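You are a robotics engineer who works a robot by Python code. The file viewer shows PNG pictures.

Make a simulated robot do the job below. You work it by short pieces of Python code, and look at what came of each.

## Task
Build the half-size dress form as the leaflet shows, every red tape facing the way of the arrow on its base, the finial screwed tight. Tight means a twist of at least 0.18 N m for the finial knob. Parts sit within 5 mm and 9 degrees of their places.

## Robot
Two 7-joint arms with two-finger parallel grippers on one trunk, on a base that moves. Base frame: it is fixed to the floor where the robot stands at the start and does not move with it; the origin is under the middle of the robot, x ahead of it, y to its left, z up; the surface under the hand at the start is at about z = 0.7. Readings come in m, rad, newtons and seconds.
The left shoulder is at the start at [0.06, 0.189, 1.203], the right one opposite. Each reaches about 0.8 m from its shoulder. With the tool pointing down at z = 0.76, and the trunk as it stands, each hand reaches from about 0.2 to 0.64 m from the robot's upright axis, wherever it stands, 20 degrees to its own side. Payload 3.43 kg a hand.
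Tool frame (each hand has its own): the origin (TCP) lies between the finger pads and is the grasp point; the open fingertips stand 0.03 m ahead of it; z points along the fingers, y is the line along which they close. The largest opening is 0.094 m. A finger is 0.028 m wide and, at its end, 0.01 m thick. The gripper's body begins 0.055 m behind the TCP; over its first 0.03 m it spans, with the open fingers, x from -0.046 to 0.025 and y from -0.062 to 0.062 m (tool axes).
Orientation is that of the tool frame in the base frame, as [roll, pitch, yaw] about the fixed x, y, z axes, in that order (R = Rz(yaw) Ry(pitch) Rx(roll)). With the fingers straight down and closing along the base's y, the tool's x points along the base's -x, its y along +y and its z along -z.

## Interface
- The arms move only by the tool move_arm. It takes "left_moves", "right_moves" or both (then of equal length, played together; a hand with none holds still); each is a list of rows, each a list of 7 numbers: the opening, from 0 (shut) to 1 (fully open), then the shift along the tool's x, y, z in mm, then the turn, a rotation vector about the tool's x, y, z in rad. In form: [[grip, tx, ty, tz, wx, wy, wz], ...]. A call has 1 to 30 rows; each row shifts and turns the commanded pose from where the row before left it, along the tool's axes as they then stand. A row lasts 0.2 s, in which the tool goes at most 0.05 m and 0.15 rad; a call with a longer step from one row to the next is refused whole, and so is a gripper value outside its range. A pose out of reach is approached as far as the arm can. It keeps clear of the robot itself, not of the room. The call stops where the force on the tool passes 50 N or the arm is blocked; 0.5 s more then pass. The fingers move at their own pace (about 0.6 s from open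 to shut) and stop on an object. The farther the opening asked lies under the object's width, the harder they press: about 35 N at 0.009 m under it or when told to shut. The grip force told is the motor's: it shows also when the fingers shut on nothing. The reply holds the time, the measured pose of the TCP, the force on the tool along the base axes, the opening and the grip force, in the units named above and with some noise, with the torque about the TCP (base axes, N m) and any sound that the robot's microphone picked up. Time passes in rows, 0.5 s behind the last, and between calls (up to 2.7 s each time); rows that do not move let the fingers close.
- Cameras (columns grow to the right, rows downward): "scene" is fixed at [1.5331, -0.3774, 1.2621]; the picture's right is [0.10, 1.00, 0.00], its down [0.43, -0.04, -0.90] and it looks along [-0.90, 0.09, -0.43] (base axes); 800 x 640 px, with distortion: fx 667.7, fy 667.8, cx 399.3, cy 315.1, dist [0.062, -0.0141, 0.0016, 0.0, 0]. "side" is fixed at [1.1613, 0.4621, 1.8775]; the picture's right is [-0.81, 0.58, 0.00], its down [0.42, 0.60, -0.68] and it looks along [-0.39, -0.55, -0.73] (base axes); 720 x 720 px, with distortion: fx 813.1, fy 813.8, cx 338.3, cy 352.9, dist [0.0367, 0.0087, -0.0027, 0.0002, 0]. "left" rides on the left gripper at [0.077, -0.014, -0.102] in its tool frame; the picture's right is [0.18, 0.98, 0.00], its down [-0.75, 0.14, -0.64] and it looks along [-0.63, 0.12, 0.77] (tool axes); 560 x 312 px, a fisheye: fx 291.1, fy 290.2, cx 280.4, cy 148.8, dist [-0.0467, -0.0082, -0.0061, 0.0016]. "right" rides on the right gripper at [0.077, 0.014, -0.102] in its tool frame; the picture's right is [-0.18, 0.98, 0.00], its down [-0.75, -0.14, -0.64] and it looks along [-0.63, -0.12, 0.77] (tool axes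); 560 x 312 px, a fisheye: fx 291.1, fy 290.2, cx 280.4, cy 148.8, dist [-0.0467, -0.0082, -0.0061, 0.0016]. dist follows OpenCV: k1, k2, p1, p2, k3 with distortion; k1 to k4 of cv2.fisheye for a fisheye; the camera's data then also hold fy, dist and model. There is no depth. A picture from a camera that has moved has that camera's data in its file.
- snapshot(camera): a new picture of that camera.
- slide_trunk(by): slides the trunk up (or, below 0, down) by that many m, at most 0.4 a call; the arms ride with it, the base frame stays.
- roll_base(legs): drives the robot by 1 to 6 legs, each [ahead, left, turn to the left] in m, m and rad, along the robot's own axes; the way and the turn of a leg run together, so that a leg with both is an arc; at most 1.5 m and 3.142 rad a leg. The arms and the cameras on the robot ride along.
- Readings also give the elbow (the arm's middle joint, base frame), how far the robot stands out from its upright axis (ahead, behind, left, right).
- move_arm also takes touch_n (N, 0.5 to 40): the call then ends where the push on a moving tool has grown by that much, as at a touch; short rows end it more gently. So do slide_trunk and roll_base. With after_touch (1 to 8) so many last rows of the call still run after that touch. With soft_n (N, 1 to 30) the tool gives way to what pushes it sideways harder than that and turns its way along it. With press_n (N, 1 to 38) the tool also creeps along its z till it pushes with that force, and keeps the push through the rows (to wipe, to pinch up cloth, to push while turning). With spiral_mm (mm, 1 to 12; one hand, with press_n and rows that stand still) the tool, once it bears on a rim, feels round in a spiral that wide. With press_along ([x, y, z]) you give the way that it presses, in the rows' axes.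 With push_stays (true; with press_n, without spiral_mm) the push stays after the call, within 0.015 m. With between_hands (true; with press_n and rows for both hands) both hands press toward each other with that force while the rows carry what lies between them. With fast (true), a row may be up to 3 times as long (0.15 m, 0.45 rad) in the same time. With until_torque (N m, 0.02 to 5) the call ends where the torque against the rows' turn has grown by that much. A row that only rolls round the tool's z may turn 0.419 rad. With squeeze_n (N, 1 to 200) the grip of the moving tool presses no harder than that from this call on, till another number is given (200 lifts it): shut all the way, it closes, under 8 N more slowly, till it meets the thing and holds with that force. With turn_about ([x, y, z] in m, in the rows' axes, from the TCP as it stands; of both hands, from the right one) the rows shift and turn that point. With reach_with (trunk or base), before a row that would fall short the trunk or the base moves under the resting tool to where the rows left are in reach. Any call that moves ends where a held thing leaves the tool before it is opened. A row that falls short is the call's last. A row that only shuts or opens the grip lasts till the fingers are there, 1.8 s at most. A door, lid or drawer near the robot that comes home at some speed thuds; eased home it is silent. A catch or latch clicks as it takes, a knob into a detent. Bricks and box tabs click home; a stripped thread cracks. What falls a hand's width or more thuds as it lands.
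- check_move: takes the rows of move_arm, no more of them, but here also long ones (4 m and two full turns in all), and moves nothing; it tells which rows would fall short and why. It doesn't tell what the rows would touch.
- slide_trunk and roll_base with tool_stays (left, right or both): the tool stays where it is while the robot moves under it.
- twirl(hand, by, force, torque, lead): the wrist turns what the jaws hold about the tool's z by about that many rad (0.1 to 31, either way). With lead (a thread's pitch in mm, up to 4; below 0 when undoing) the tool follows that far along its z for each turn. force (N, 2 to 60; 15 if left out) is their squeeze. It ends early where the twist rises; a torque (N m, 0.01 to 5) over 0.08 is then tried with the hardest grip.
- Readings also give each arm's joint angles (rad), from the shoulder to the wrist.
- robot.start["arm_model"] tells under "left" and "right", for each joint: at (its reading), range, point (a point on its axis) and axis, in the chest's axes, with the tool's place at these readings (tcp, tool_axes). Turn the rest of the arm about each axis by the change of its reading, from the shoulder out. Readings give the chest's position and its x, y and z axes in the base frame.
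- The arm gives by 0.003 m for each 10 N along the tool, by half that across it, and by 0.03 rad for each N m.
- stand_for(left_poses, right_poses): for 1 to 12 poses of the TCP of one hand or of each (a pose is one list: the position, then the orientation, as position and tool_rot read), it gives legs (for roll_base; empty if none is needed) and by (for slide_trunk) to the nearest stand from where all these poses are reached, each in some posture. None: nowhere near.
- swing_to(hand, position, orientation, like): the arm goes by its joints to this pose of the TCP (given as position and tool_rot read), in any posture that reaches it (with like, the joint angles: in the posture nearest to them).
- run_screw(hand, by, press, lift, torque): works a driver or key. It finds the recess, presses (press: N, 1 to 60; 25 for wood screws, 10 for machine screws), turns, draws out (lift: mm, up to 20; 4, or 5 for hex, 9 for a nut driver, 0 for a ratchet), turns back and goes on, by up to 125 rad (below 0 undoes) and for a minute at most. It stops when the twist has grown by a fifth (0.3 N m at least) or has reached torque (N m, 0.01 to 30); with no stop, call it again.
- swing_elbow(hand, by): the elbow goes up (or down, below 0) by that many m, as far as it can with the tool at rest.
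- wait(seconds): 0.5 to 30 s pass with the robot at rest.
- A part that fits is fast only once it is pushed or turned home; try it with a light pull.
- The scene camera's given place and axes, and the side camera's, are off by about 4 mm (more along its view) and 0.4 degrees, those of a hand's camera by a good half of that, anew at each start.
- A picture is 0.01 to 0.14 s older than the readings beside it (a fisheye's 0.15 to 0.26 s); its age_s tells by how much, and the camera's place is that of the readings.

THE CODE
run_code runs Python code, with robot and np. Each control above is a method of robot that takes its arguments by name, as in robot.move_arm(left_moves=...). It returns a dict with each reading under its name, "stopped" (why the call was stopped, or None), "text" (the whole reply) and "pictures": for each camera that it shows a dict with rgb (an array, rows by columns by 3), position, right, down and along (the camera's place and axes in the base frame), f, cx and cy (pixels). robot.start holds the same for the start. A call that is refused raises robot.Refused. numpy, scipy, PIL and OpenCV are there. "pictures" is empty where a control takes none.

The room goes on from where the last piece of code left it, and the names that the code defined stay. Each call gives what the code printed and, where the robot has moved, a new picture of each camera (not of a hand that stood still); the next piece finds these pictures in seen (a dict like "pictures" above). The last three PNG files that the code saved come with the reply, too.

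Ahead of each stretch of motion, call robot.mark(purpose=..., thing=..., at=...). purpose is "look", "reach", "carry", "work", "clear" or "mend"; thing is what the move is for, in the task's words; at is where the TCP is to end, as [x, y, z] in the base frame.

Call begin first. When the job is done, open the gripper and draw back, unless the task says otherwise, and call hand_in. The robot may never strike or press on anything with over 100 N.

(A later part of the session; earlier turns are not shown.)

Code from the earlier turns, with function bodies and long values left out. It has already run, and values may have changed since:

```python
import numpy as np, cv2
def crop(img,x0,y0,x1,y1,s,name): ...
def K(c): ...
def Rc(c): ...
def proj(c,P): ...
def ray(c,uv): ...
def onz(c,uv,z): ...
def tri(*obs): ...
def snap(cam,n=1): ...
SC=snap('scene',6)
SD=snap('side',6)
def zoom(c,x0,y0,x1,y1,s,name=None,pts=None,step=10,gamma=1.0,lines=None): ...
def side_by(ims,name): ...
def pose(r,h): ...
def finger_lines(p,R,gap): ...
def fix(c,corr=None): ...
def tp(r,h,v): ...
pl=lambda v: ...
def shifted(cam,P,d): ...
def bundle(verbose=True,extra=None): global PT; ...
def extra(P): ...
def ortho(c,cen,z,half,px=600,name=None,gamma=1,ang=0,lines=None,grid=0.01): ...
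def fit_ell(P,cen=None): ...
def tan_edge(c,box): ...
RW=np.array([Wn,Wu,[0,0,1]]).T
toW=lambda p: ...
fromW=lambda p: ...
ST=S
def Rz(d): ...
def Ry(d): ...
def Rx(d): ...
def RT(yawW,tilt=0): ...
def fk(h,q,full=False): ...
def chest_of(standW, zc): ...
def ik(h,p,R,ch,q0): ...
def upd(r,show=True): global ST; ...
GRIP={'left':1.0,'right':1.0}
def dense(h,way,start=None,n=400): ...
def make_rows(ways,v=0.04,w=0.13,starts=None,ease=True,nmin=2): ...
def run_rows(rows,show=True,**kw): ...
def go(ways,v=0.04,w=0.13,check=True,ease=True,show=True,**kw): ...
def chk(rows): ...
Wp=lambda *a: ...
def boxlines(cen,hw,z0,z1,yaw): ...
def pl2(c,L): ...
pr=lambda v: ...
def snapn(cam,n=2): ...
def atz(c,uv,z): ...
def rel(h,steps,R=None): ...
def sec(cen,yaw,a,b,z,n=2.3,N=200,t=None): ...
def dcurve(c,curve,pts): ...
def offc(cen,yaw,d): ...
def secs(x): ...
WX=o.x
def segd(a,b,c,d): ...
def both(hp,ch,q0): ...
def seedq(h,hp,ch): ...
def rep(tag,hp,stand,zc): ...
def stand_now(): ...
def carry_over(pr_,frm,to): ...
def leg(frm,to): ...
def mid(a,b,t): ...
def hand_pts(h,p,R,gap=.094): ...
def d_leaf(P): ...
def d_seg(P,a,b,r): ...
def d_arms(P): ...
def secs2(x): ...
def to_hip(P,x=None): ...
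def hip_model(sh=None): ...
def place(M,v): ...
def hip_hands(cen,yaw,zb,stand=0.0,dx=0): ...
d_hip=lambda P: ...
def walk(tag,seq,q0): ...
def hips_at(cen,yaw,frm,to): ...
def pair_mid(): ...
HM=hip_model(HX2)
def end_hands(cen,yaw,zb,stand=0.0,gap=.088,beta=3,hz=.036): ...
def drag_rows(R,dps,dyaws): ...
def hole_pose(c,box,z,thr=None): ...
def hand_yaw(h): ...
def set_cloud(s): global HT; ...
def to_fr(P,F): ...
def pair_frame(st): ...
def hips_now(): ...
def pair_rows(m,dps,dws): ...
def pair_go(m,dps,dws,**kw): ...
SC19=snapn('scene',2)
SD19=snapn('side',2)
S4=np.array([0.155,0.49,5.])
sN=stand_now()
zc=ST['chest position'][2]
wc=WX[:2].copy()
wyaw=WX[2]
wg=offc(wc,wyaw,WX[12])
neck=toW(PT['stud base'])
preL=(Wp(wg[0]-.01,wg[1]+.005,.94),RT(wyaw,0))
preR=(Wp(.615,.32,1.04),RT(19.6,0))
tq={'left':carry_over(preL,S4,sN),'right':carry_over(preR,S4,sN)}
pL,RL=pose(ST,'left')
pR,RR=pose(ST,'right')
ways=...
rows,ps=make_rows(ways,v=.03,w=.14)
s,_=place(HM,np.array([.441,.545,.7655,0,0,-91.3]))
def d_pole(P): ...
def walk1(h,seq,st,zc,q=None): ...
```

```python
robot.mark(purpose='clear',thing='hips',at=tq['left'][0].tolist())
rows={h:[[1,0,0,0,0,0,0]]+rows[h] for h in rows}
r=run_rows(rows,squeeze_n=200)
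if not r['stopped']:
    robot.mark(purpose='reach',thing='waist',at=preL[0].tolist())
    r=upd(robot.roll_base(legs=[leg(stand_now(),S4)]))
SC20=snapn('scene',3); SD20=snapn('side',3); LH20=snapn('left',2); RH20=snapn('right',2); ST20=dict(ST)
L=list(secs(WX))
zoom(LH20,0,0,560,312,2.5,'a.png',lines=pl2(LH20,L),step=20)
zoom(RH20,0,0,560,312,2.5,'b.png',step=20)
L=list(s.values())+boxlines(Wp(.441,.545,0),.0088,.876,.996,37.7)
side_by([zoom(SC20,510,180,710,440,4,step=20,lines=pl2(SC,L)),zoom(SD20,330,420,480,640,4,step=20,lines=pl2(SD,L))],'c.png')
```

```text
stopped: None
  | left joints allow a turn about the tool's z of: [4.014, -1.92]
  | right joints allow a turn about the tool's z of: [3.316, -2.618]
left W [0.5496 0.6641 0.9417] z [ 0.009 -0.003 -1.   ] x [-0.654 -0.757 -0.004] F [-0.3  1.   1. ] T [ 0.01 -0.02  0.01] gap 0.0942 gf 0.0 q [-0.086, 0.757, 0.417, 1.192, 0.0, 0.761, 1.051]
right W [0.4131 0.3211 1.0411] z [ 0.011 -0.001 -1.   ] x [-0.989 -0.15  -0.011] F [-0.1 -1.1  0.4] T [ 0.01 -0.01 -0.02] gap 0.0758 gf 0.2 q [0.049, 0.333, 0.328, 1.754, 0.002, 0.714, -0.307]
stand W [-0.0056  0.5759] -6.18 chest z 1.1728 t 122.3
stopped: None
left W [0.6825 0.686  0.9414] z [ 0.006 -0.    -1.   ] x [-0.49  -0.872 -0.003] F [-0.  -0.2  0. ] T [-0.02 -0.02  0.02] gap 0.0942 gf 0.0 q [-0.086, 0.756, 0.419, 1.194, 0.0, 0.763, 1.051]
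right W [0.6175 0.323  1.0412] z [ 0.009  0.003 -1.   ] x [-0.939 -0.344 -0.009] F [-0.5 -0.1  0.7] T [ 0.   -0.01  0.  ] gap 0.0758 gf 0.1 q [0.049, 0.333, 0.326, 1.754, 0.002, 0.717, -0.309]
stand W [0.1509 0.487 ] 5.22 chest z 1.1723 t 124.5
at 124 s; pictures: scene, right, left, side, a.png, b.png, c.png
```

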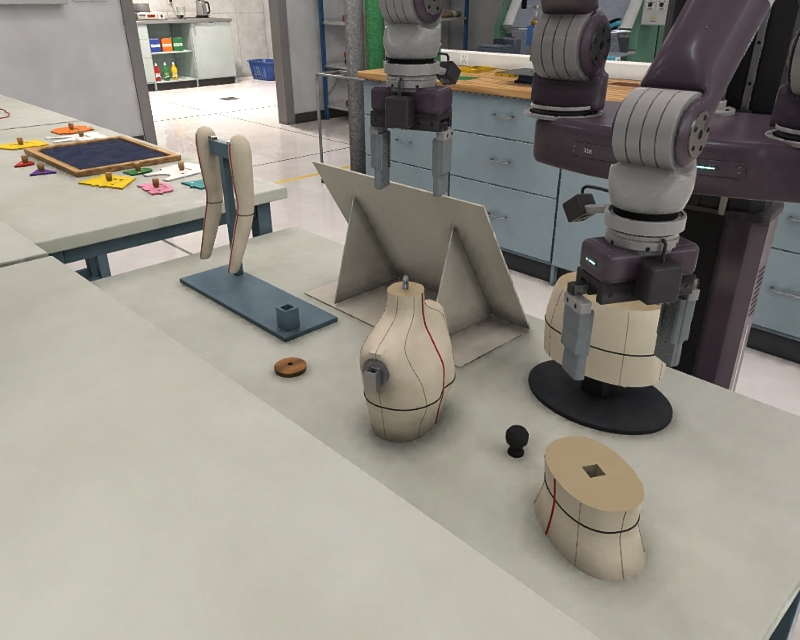

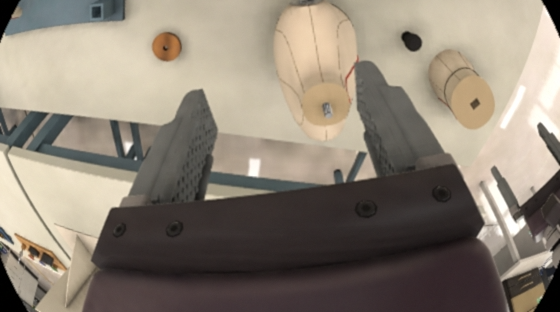

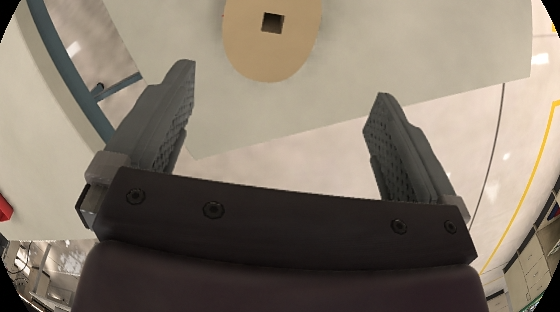

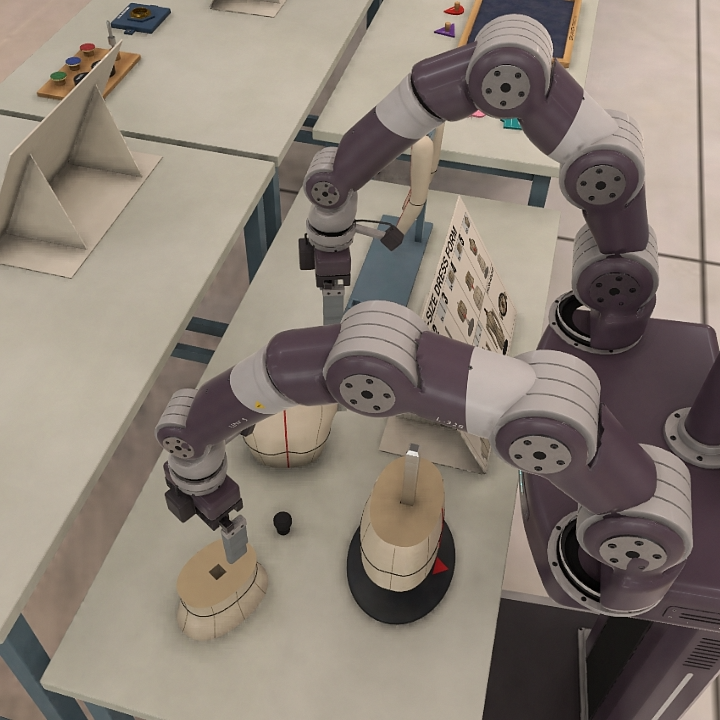

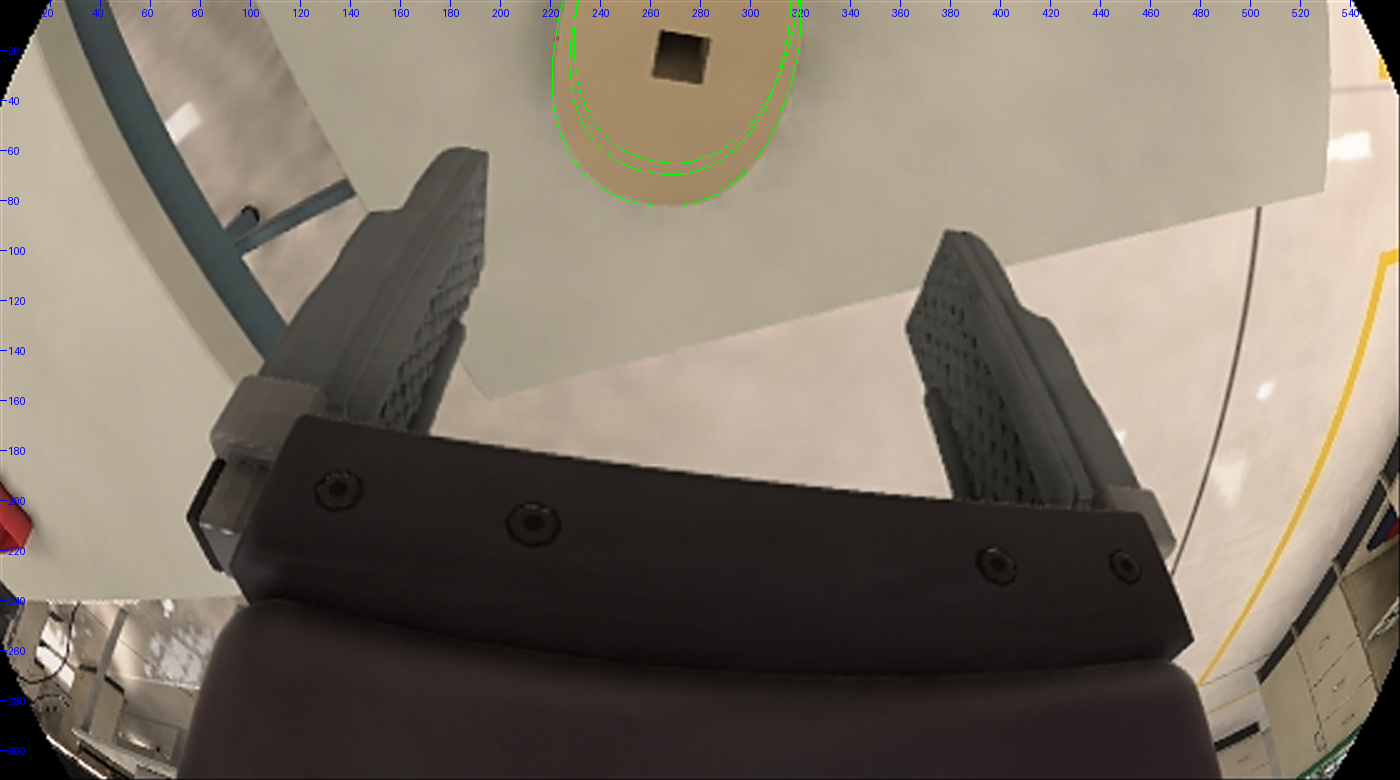

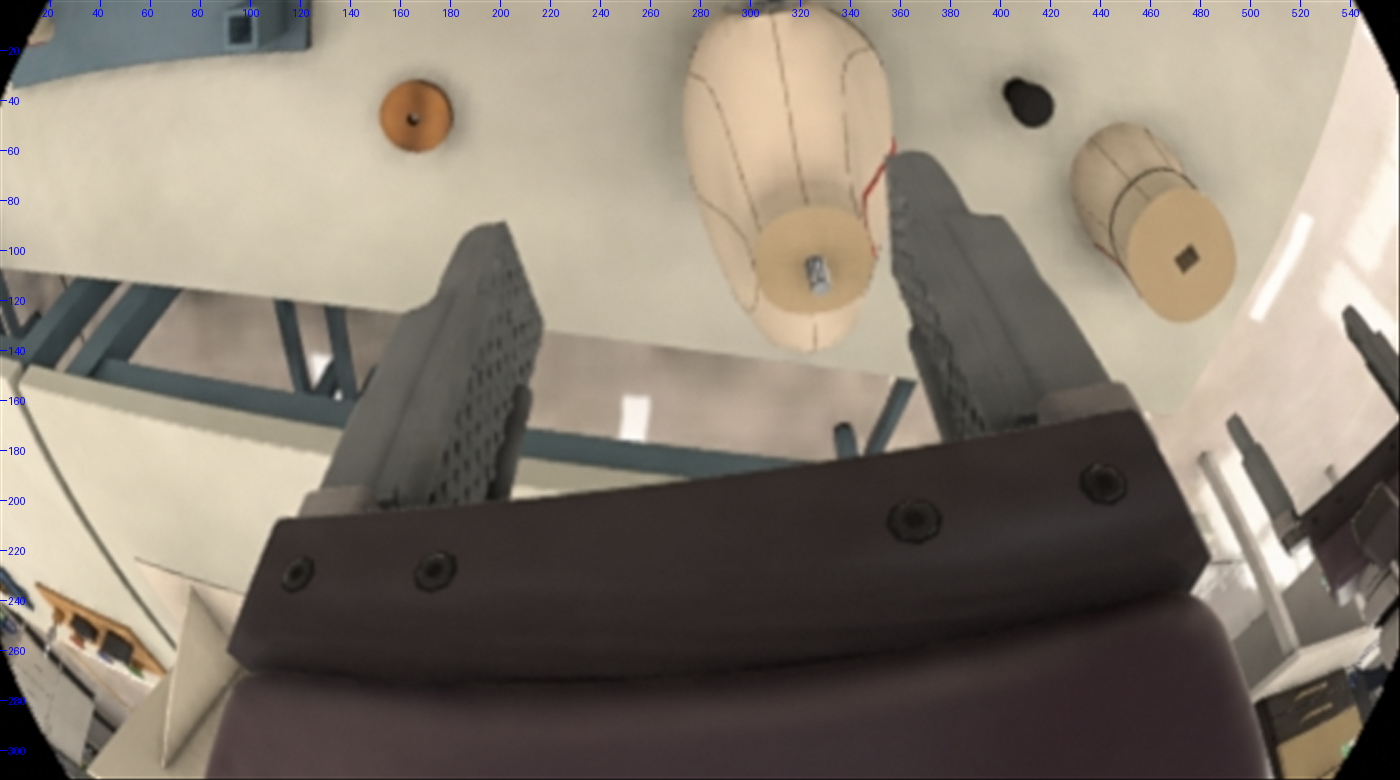

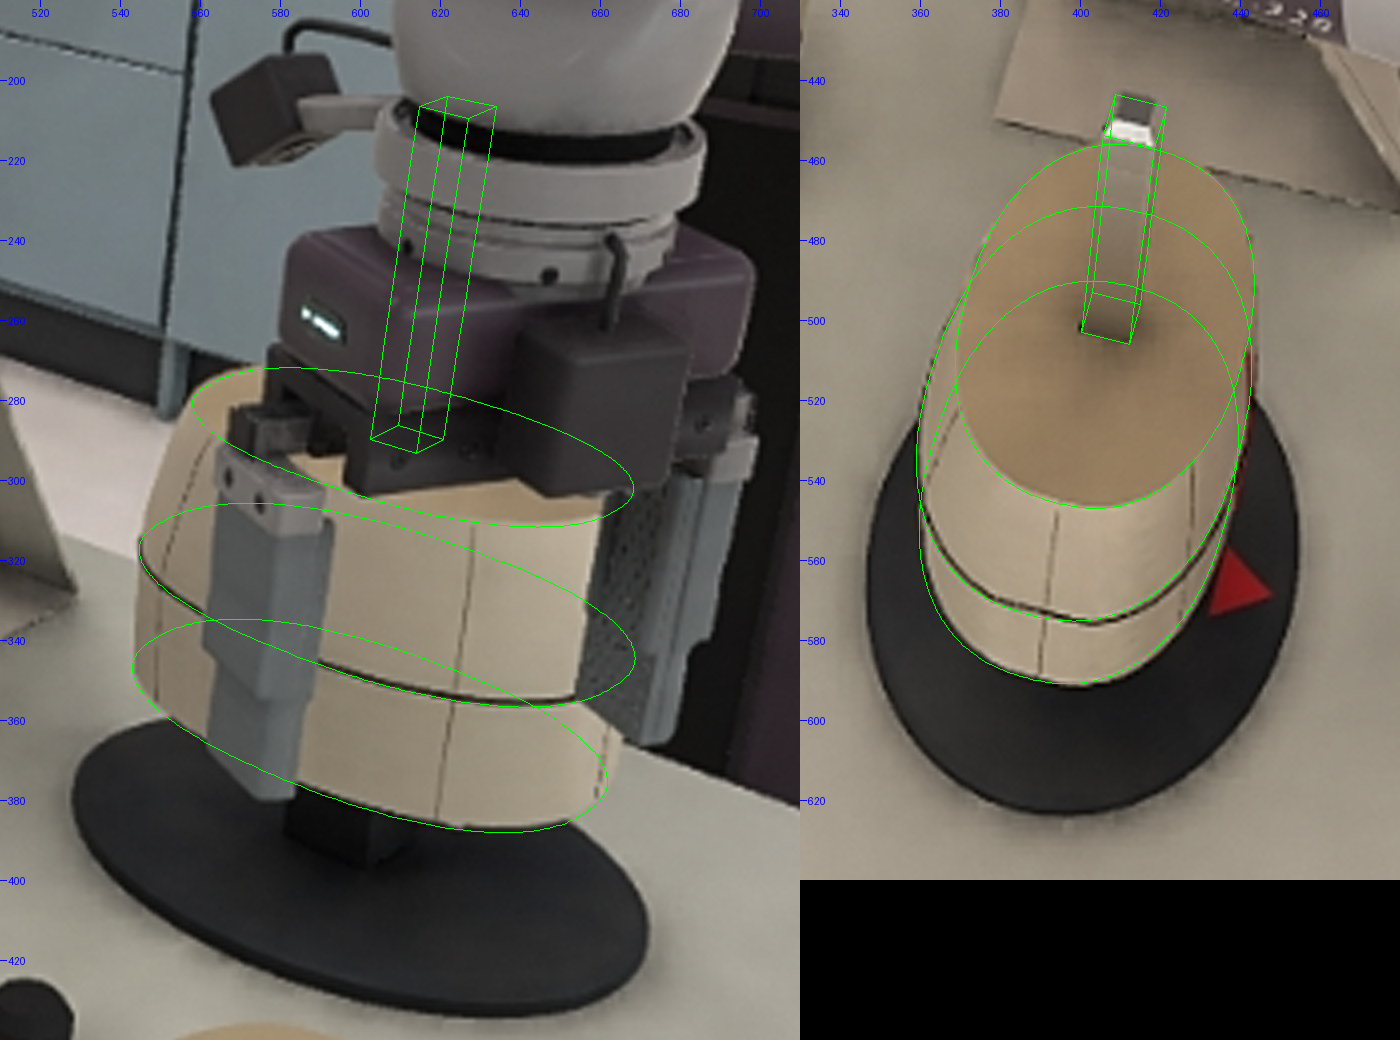

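```python
print(hole_pose(LH20,(250,2,295,45),.779))
gW=Wp(wg[0],wg[1],.790)
robot.mark(purpose='reach',thing='waist',at=gW.tolist())
r=go({'left':[(gW+[0,0,.028],RT(wyaw,0),1)]},v=.025)
LH21=snapn('left',2); SC21=snapn('scene',2); SD21=snapn('side',2)
print(hole_pose(LH21,(240,55,325,135),.779))
L=list(secs(WX))[:1]
zoom(LH21,150,0,420,200,5,'a.png',lines=pl2(LH21,L+finger_lines(*pose(ST,'left'),.097)))
L+=finger_lines(*pose(ST,'left'),.094)
side_by([zoom(SC21,520,400,680,560,5,lines=pl2(SC,L)),zoom(SD21,160,500,290,650,5,lines=pl2(SD,L))],'b.png')
```

```text
(array([0.6908, 0.678 ]), np.float64(60.84443105594387), np.float64(0.019228922152926882), np.float64(0.000139841050776796))
stopped: None
  | left joints allow a turn about the tool's z of: [4.014, -1.92]
left W [0.6952 0.6783 0.8169] z [ 0.004 -0.001 -1.   ] x [-0.5   -0.866 -0.001] F [-0.1 -0.1  0.1] T [ 0.01  0.   -0.02] gap 0.0942 gf 0.1 q [-0.101, 1.114, 0.405, 0.963, 0.0, 0.656, 1.058]
right W [0.6175 0.3234 1.0419] z [ 0.007  0.002 -1.   ] x [-0.939 -0.344 -0.007] F [ 0.  -0.3 -0.1] T [ 0.01 -0.01 -0.02] gap 0.0758 gf 0.1 q [0.049, 0.335, 0.326, 1.752, 0.002, 0.717, -0.309]
stand W [0.1509 0.4871] 5.22 chest z 1.1723 t 127.0
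(array([0.6936, 0.6785]), np.float64(60.57621338981144), np.float64(0.019257822982227623), np.float64(0.00011715635647242145))
at 127 s; pictures: scene, left, side, a.png, b.png
```

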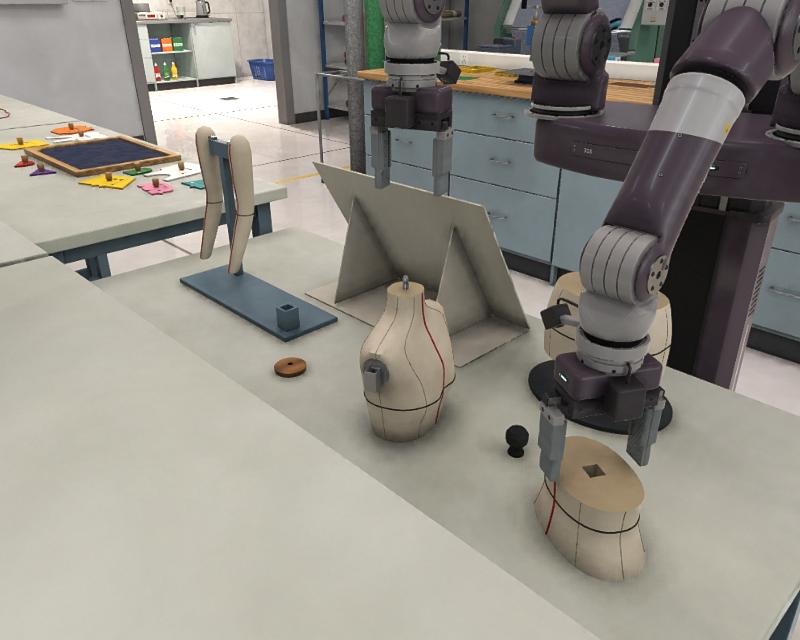

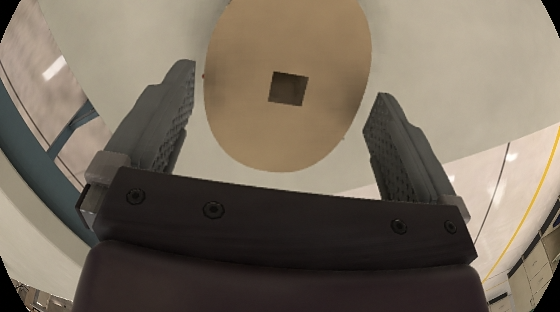

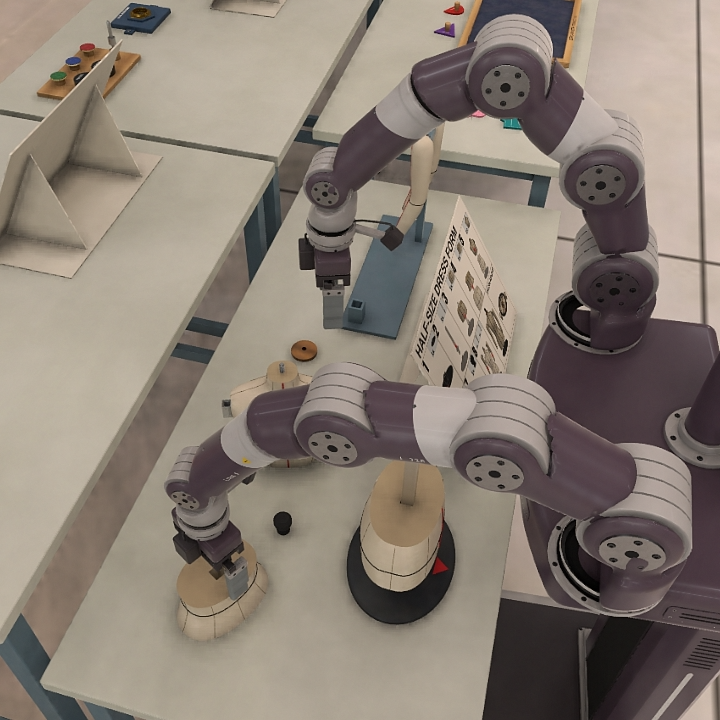

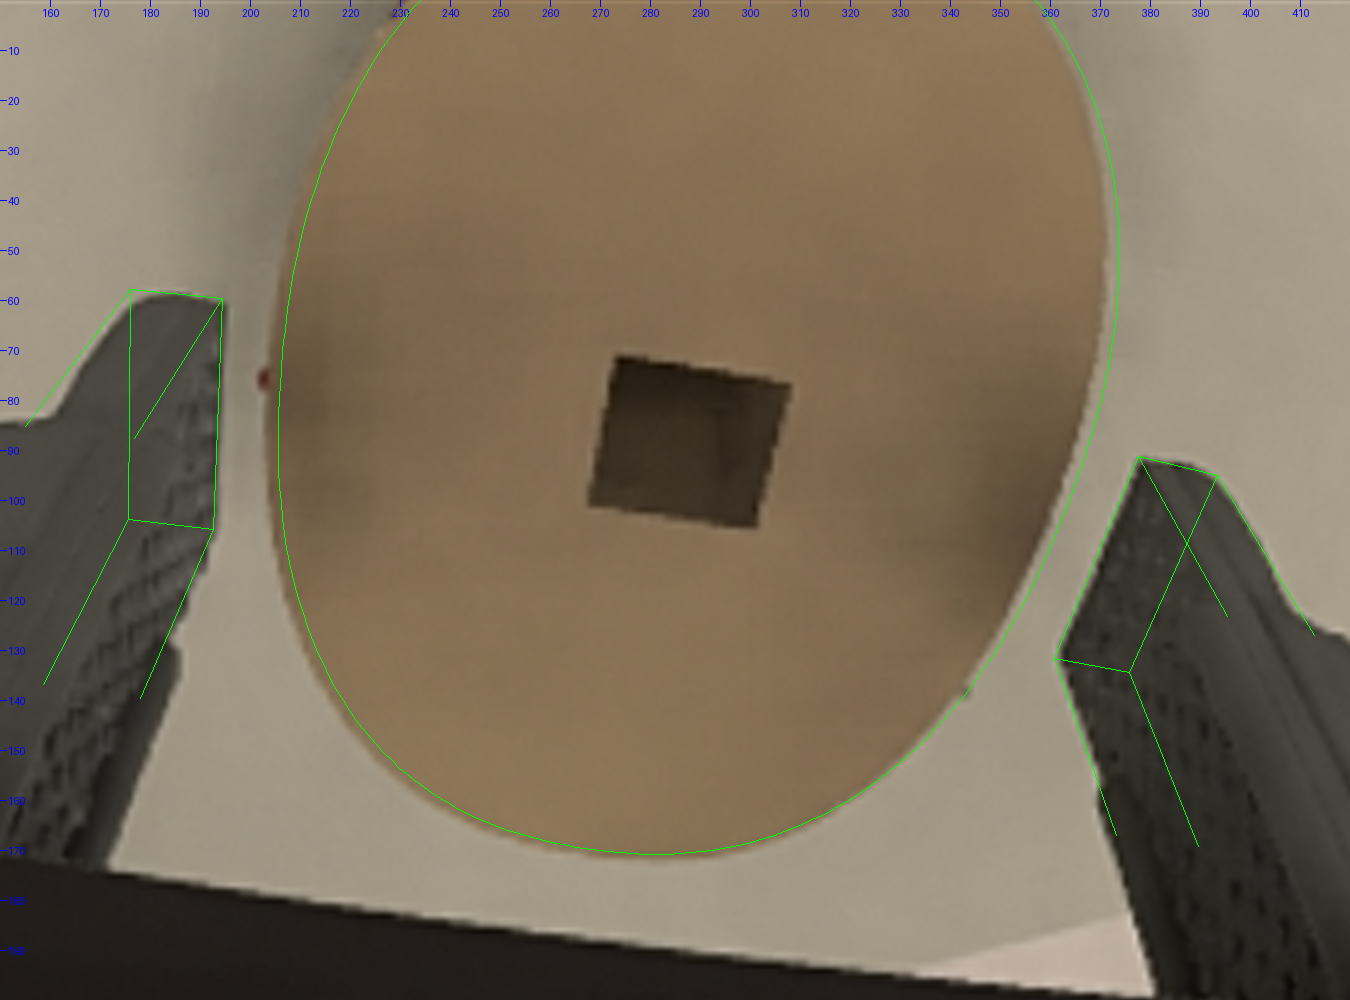

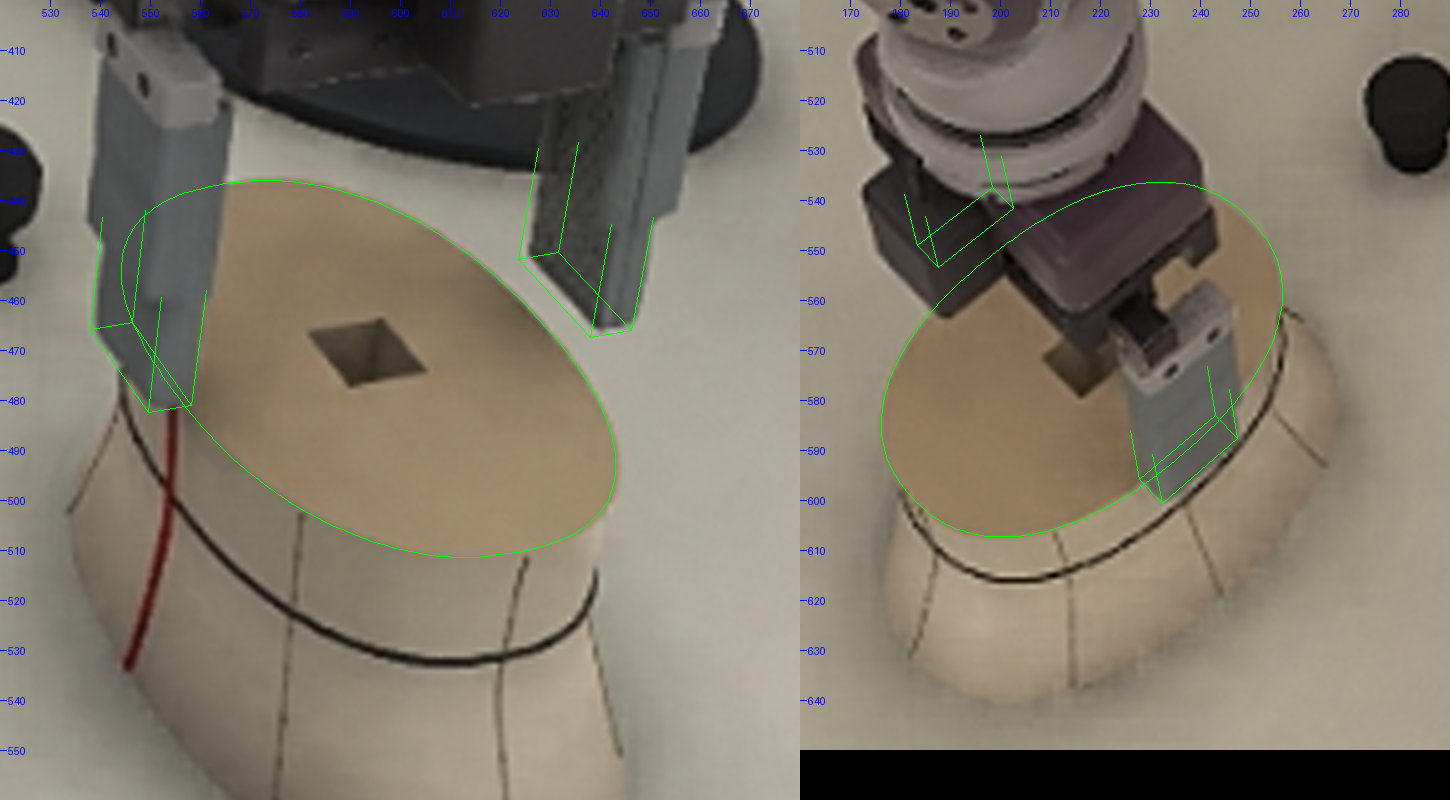

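```python
r=upd(robot.move_arm(left_moves=rel('left',[([-.0002,0,-.005],1)]+[([0,0,-.0055],1)]*4),touch_n=4))
if not r['stopped']:
    r=upd(robot.move_arm(left_moves=[[0,0,0,0,0,0,0]])); GRIP['left']=0
LH22=snapn('left',2); hp_=hole_pose(LH22,(225,80,325,175),.779); print(hp_); ST22=dict(ST)
zoom(LH22,150,0,420,200,4,'a.png')
```

```text
stopped: None
  | left joints allow a turn about the tool's z of: [4.014, -1.92]
left W [0.694  0.6789 0.7928] z [ 0.002 -0.001 -1.   ] x [-0.5   -0.866 -0.   ] F [ 0.  -0.1 -0.1] T [ 0.    0.02 -0.02] gap 0.0942 gf 0.1 q [-0.101, 1.194, 0.394, 0.911, 0.0, 0.641, 1.059]
right W [0.6175 0.3234 1.0419] z [ 0.007  0.002 -1.   ] x [-0.939 -0.344 -0.007] F [ 0.   0.2 -0.1] T [-0.01  0.01  0.  ] gap 0.0758 gf 0.0 q [0.049, 0.333, 0.326, 1.752, 0.002, 0.717, -0.309]
stand W [0.1509 0.4871] 5.22 chest z 1.1723 t 128.5
stopped: None
  | left joints allow a turn about the tool's z of: [4.014, -1.92]
left W [0.6947 0.6776 0.7916] z [-0.001  0.001 -1.   ] x [-0.499 -0.867  0.   ] F [-0.2 -0.1  0.1] T [-0.02 -0.05  0.02] gap 0.0873 gf 34.5 q [-0.101, 1.199, 0.391, 0.906, -0.002, 0.644, 1.058]
right W [0.6174 0.3233 1.0419] z [ 0.007  0.002 -1.   ] x [-0.939 -0.344 -0.007] F [-0.2  0.1  0.2] T [ 0.03  0.   -0.03] gap 0.0758 gf 0.0 q [0.049, 0.335, 0.326, 1.752, 0.002, 0.717, -0.309]
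stand W [0.1509 0.4871] 5.22 chest z 1.1723 t 129.5
(array([0.692 , 0.6785]), np.float64(60.58928780301132), np.float64(0.019129789144800638), np.float64(0.00011626229379467234))
at 130 s; pictures: scene, left, side, a.png
```

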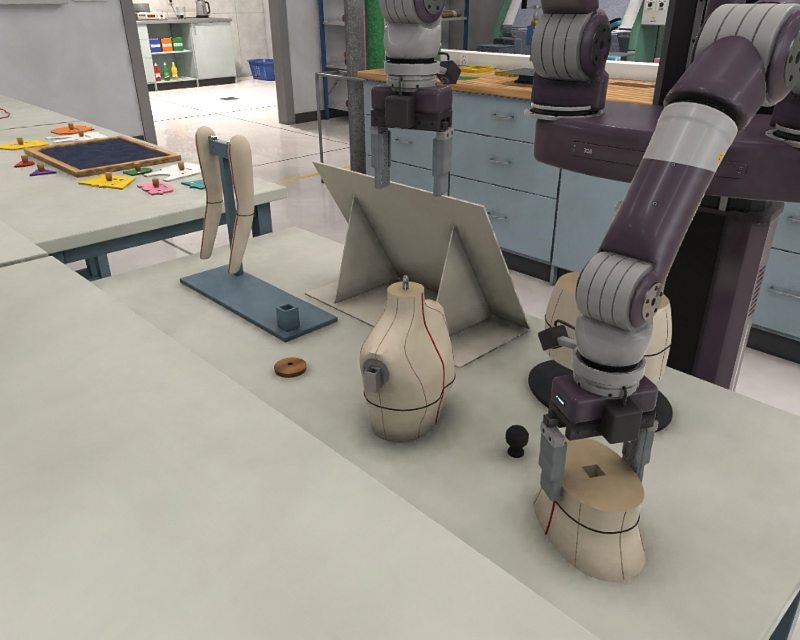

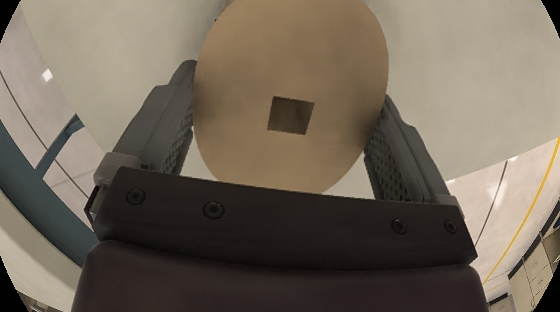

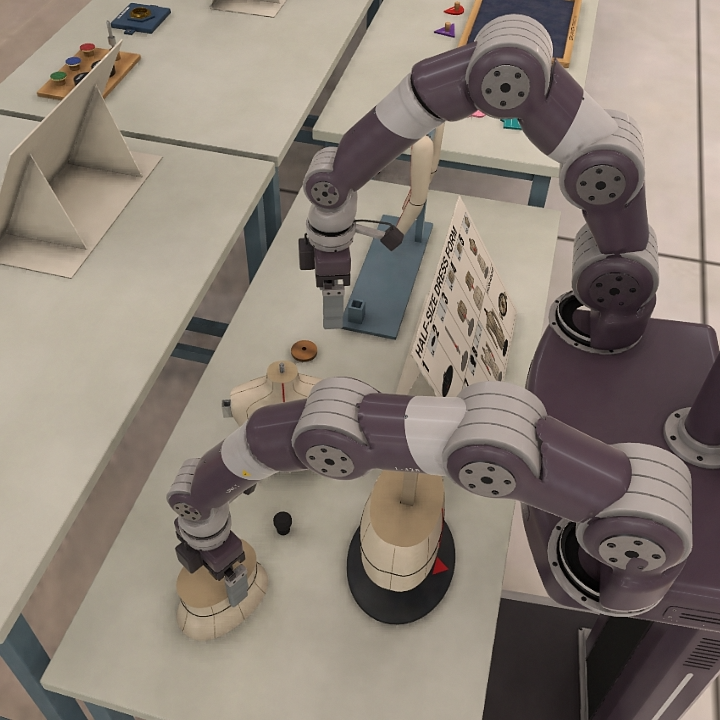

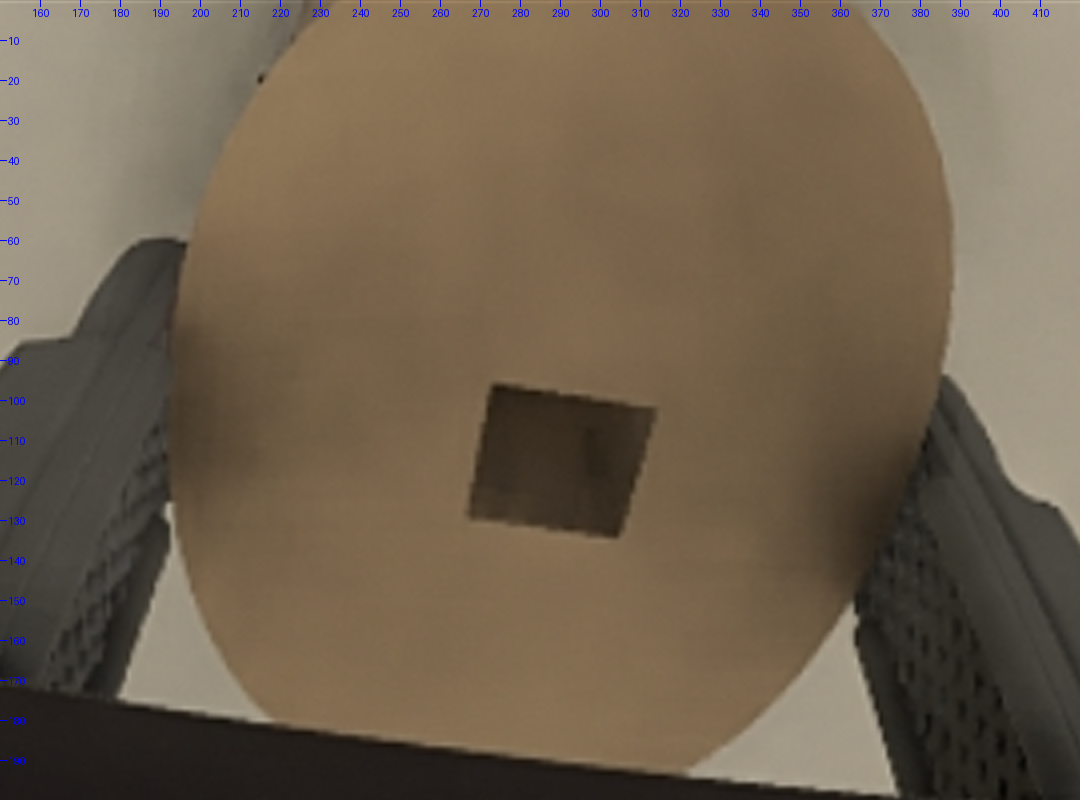

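```python
p,R=pose(ST,'left'); wtop=Wp(*hp_[0],.779); WOFF=R.T@(wtop-p); wy0=hp_[1]
WR=R.T@RW@Rz(wy0)   # waist frame in the tool
Rf=Rz(-91.3-wy0)@R; ptop=np.array([.4418,.544]); pf=Wp(*ptop,1.0024+.014+.0785)-Rf@WOFF
def RZ(a): return Rz(a-wy0)@R
way=[(p+[0,0,.04],R,0),(Wp(.667,.69,.95),RZ(30),0),(Wp(.58,.677,1.06),RZ(-22),0),(Wp(.505,.625,1.122),RZ(-68),0),(pf+Wp(.004,.006,.012),Rf,0),(pf,Rf,0)]
rows,ps=make_rows({'left':way},v=.03,w=.125); chk(rows)
wcl=np.concatenate([toW(k) for k in secs(WX)])[::8]; wcl_t=(fromW(wcl)-p)@R
print([round(float(min(d_pole(toW(wcl_t@q[1].T+q[0])),d_hip(toW(wcl_t@q[1].T+q[0])))),3) for q in ps['left']])
robot.mark(purpose='carry',thing='waist',at=(pf-[0,0,.141]).tolist())
r=run_rows(rows)
SC23=snapn('scene',3); SD23=snapn('side',3); LH23=snapn('left',2)
p,R=pose(ST,'left'); c=toW(p+R@WOFF); print('top hole',c,hole_pose(LH23,(225,80,325,175),c[2]))
L=[(k-pose(ST22,'left')[0])@pose(ST22,'left')[1]@R.T+p for k in secs(WX)]+boxlines(Wp(*ptop,0),.0088,.876,.996,37.7)
side_by([zoom(SC23,550,90,720,260,5,lines=pl2(SC,L)),zoom(SD23,340,350,490,530,4.7,lines=pl2(SD,L))],'a.png')
```

```text
25 rows: every row is in reach
[0.15, 0.143, 0.136, 0.128, 0.122, 0.121, 0.119, 0.115, 0.111, 0.108, 0.108, 0.11, 0.113, 0.118, 0.114, 0.104, 0.092, 0.08, 0.065, 0.05, 0.03, 0.026, 0.039, 0.045, 0.043]
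stopped: None
  | left joints allow a turn about the tool's z of: [1.92, -4.014]
left W [0.438  0.5445 1.1059] z [ 0.003  0.004 -1.   ] x [0.039 0.999 0.004] F [ 0.4 -0.6 -0.8] T [-0.01  0.02  0.  ] gap 0.0873 gf 34.6 q [-0.618, -0.138, 0.44, 2.032, -0.007, 0.806, -1.077]
right W [0.6177 0.3232 1.0418] z [ 0.007  0.002 -1.   ] x [-0.939 -0.344 -0.007] F [ 0.2 -0.4 -0.1] T [ 0.    0.02 -0.01] gap 0.0758 gf 0.1 q [0.049, 0.314, 0.382, 1.712, 0.0, 0.723, -0.309]
stand W [0.1509 0.4871] 5.22 chest z 1.1749 t 134.9
top hole [0.4409 0.5451 1.0933] (array([0.442 , 0.5433]), np.float64(88.2471467579784), np.float64(0.019289847854239907), np.float64(0.00013206972558199456))
at 135 s; pictures: scene, left, side, a.png
```

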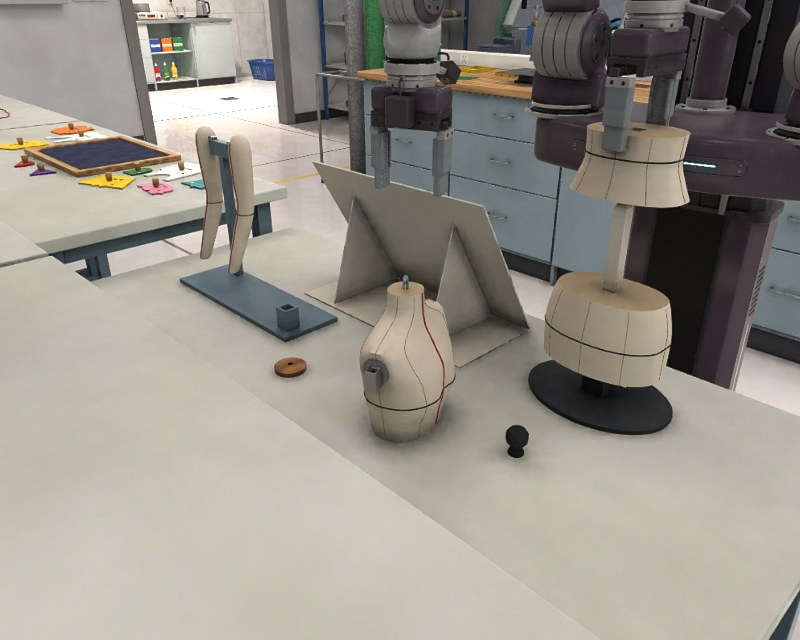

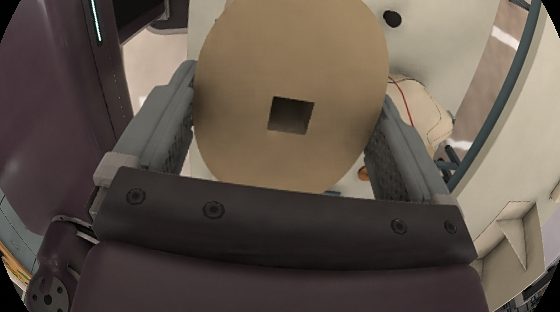

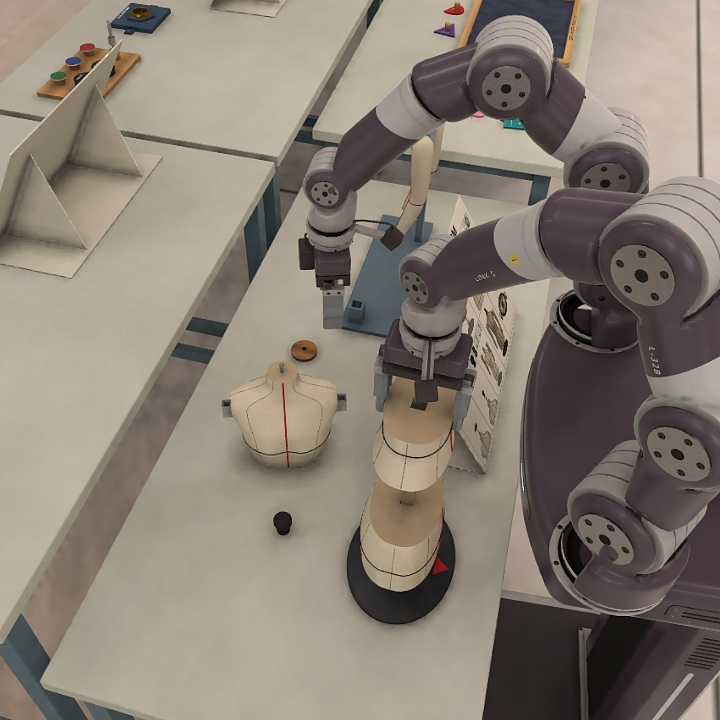

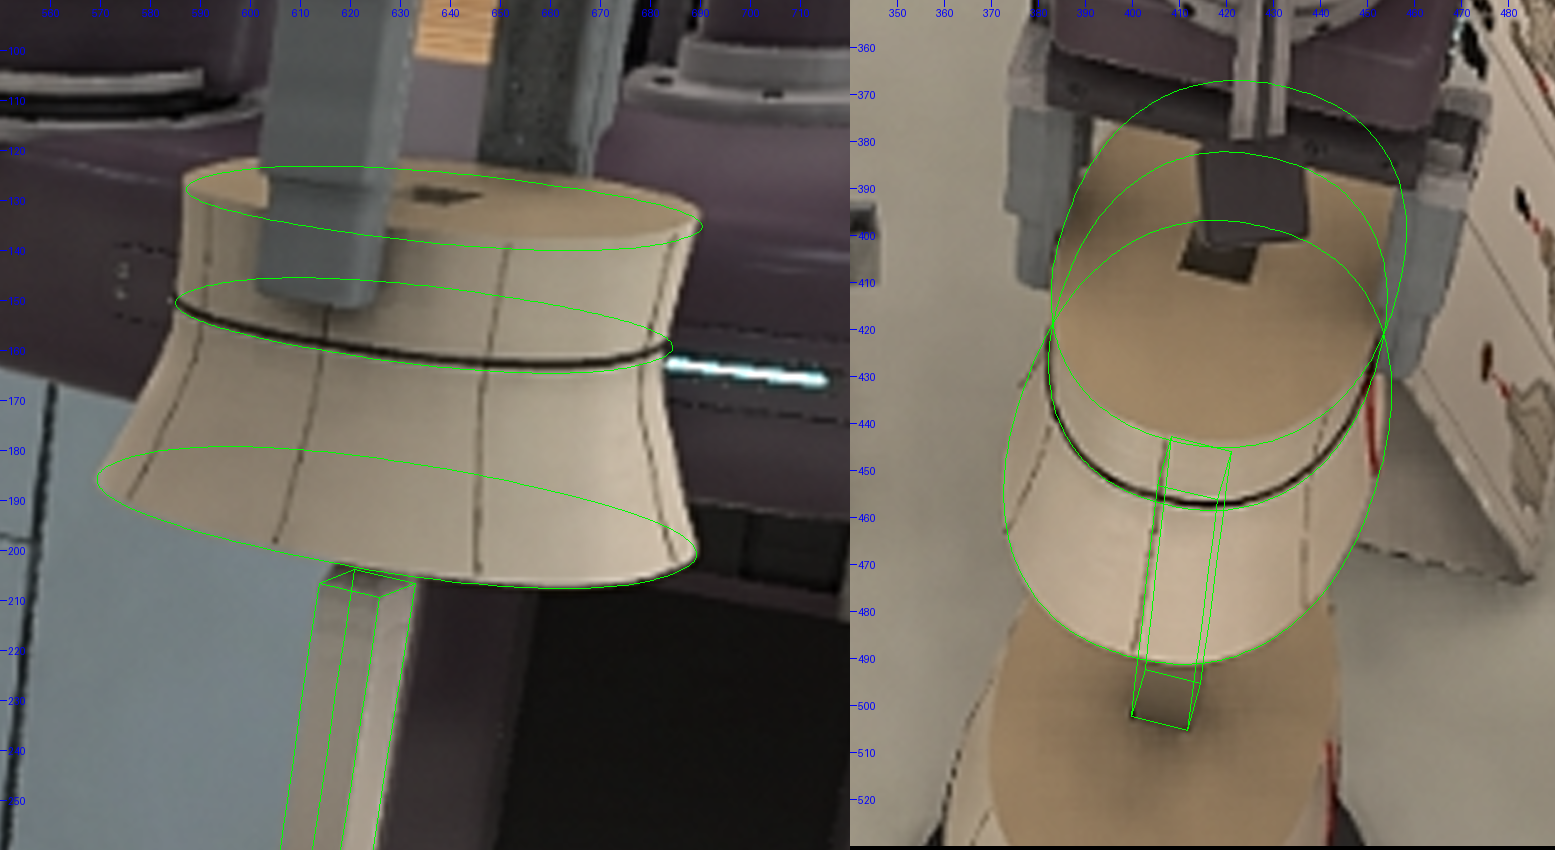

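```python
print(GRIP)
print(pose(ST,'left'), pose(ST,'right'))
```

```text
{'left': 0.0, 'right': 0.8}
(array([0.6988, 0.0023, 1.1059]), array([[ 0.8009,  0.5988,  0.0048],
       [ 0.5988, -0.8009,  0.0003],
       [ 0.004 ,  0.0026, -1.    ]])) (array([ 0.6399, -0.2767,  1.0418]), array([[-0.8584,  0.5129,  0.0057],
       [ 0.5129,  0.8584, -0.0041],
       [-0.007 , -0.0006, -1.    ]]))
at 135 s; pictures: none, as the robot has not moved
```

```python
p,R=pose(ST,'left'); pw=toW(p)
robot.mark(purpose='carry',thing='waist',at=Wp(pw[0],pw[1],0.965).tolist())
rows={'left':rel('left',[((0,0,-0.004),0)]*8+[((0,0,-0.005),0)]*22)}
r=run_rows(rows,touch_n=6)
```

```text
stopped: stopped in row 30 (left hand): the force on the tool changed by as much as was asked; the commanded pose now lies on the row's line, as far along as the tool got
  | left joints allow a turn about the tool's z of: [1.92, -4.014]
  | stopped in row 30 (left hand): the force on the tool changed by as much as was asked; the commanded pose now lies on the row's line, as far along as the tool got
left W [0.4378 0.5456 0.967 ] z [ 0.003  0.005 -1.   ] x [0.036 0.999 0.005] F [ 0.4 -0.2 -0.5] T [-0.02 -0.01  0.  ] gap 0.0873 gf 34.9 q [-0.618, 0.122, 0.696, 2.002, -0.012, 0.319, -1.068]
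right W [0.6174 0.3231 1.0418] z [ 0.007  0.002 -1.   ] x [-0.939 -0.344 -0.007] F [-0.2  0.1  1.2] T [-0.01 -0.02  0.01] gap 0.0758 gf 0.1 q [0.049, 0.318, 0.386, 1.714, 0.002, 0.716, -0.309]
stand W [0.1509 0.4871] 5.22 chest z 1.1761 t 141.7
at 142 s; pictures: scene, left, side
```

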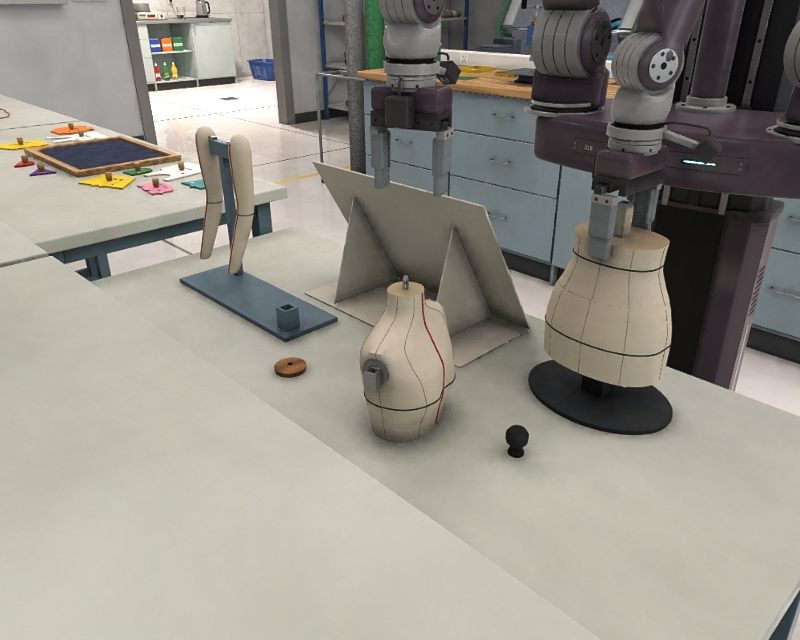

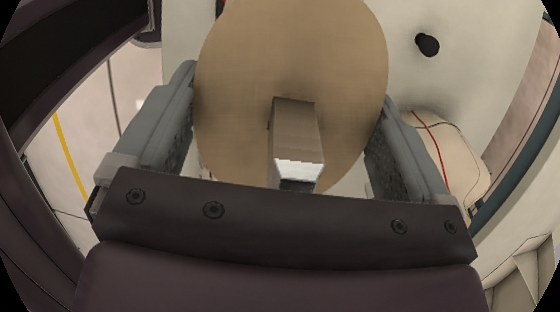

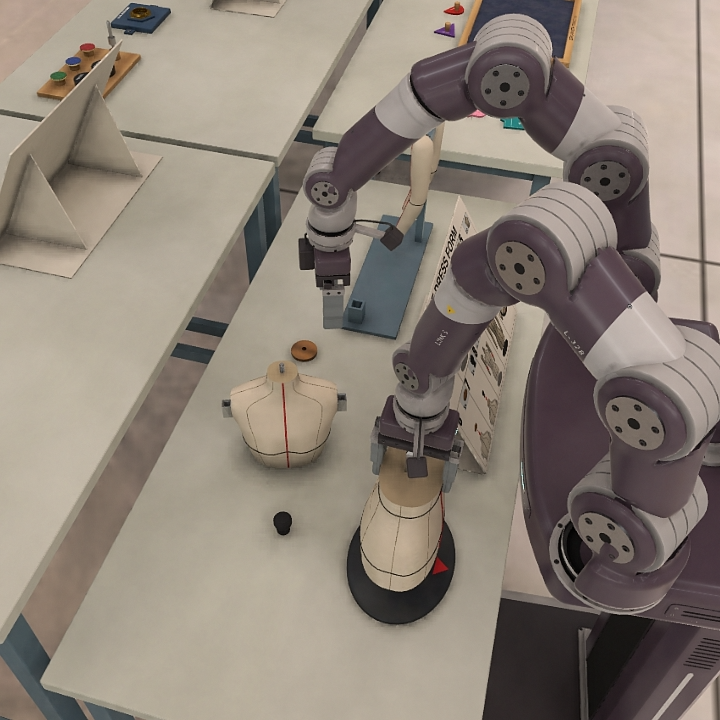

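```python
s1=snapn('scene',4)
zoom(s1,500,180,720,450,4,'a.png')
```

```text
at 142 s; pictures: a.png
```

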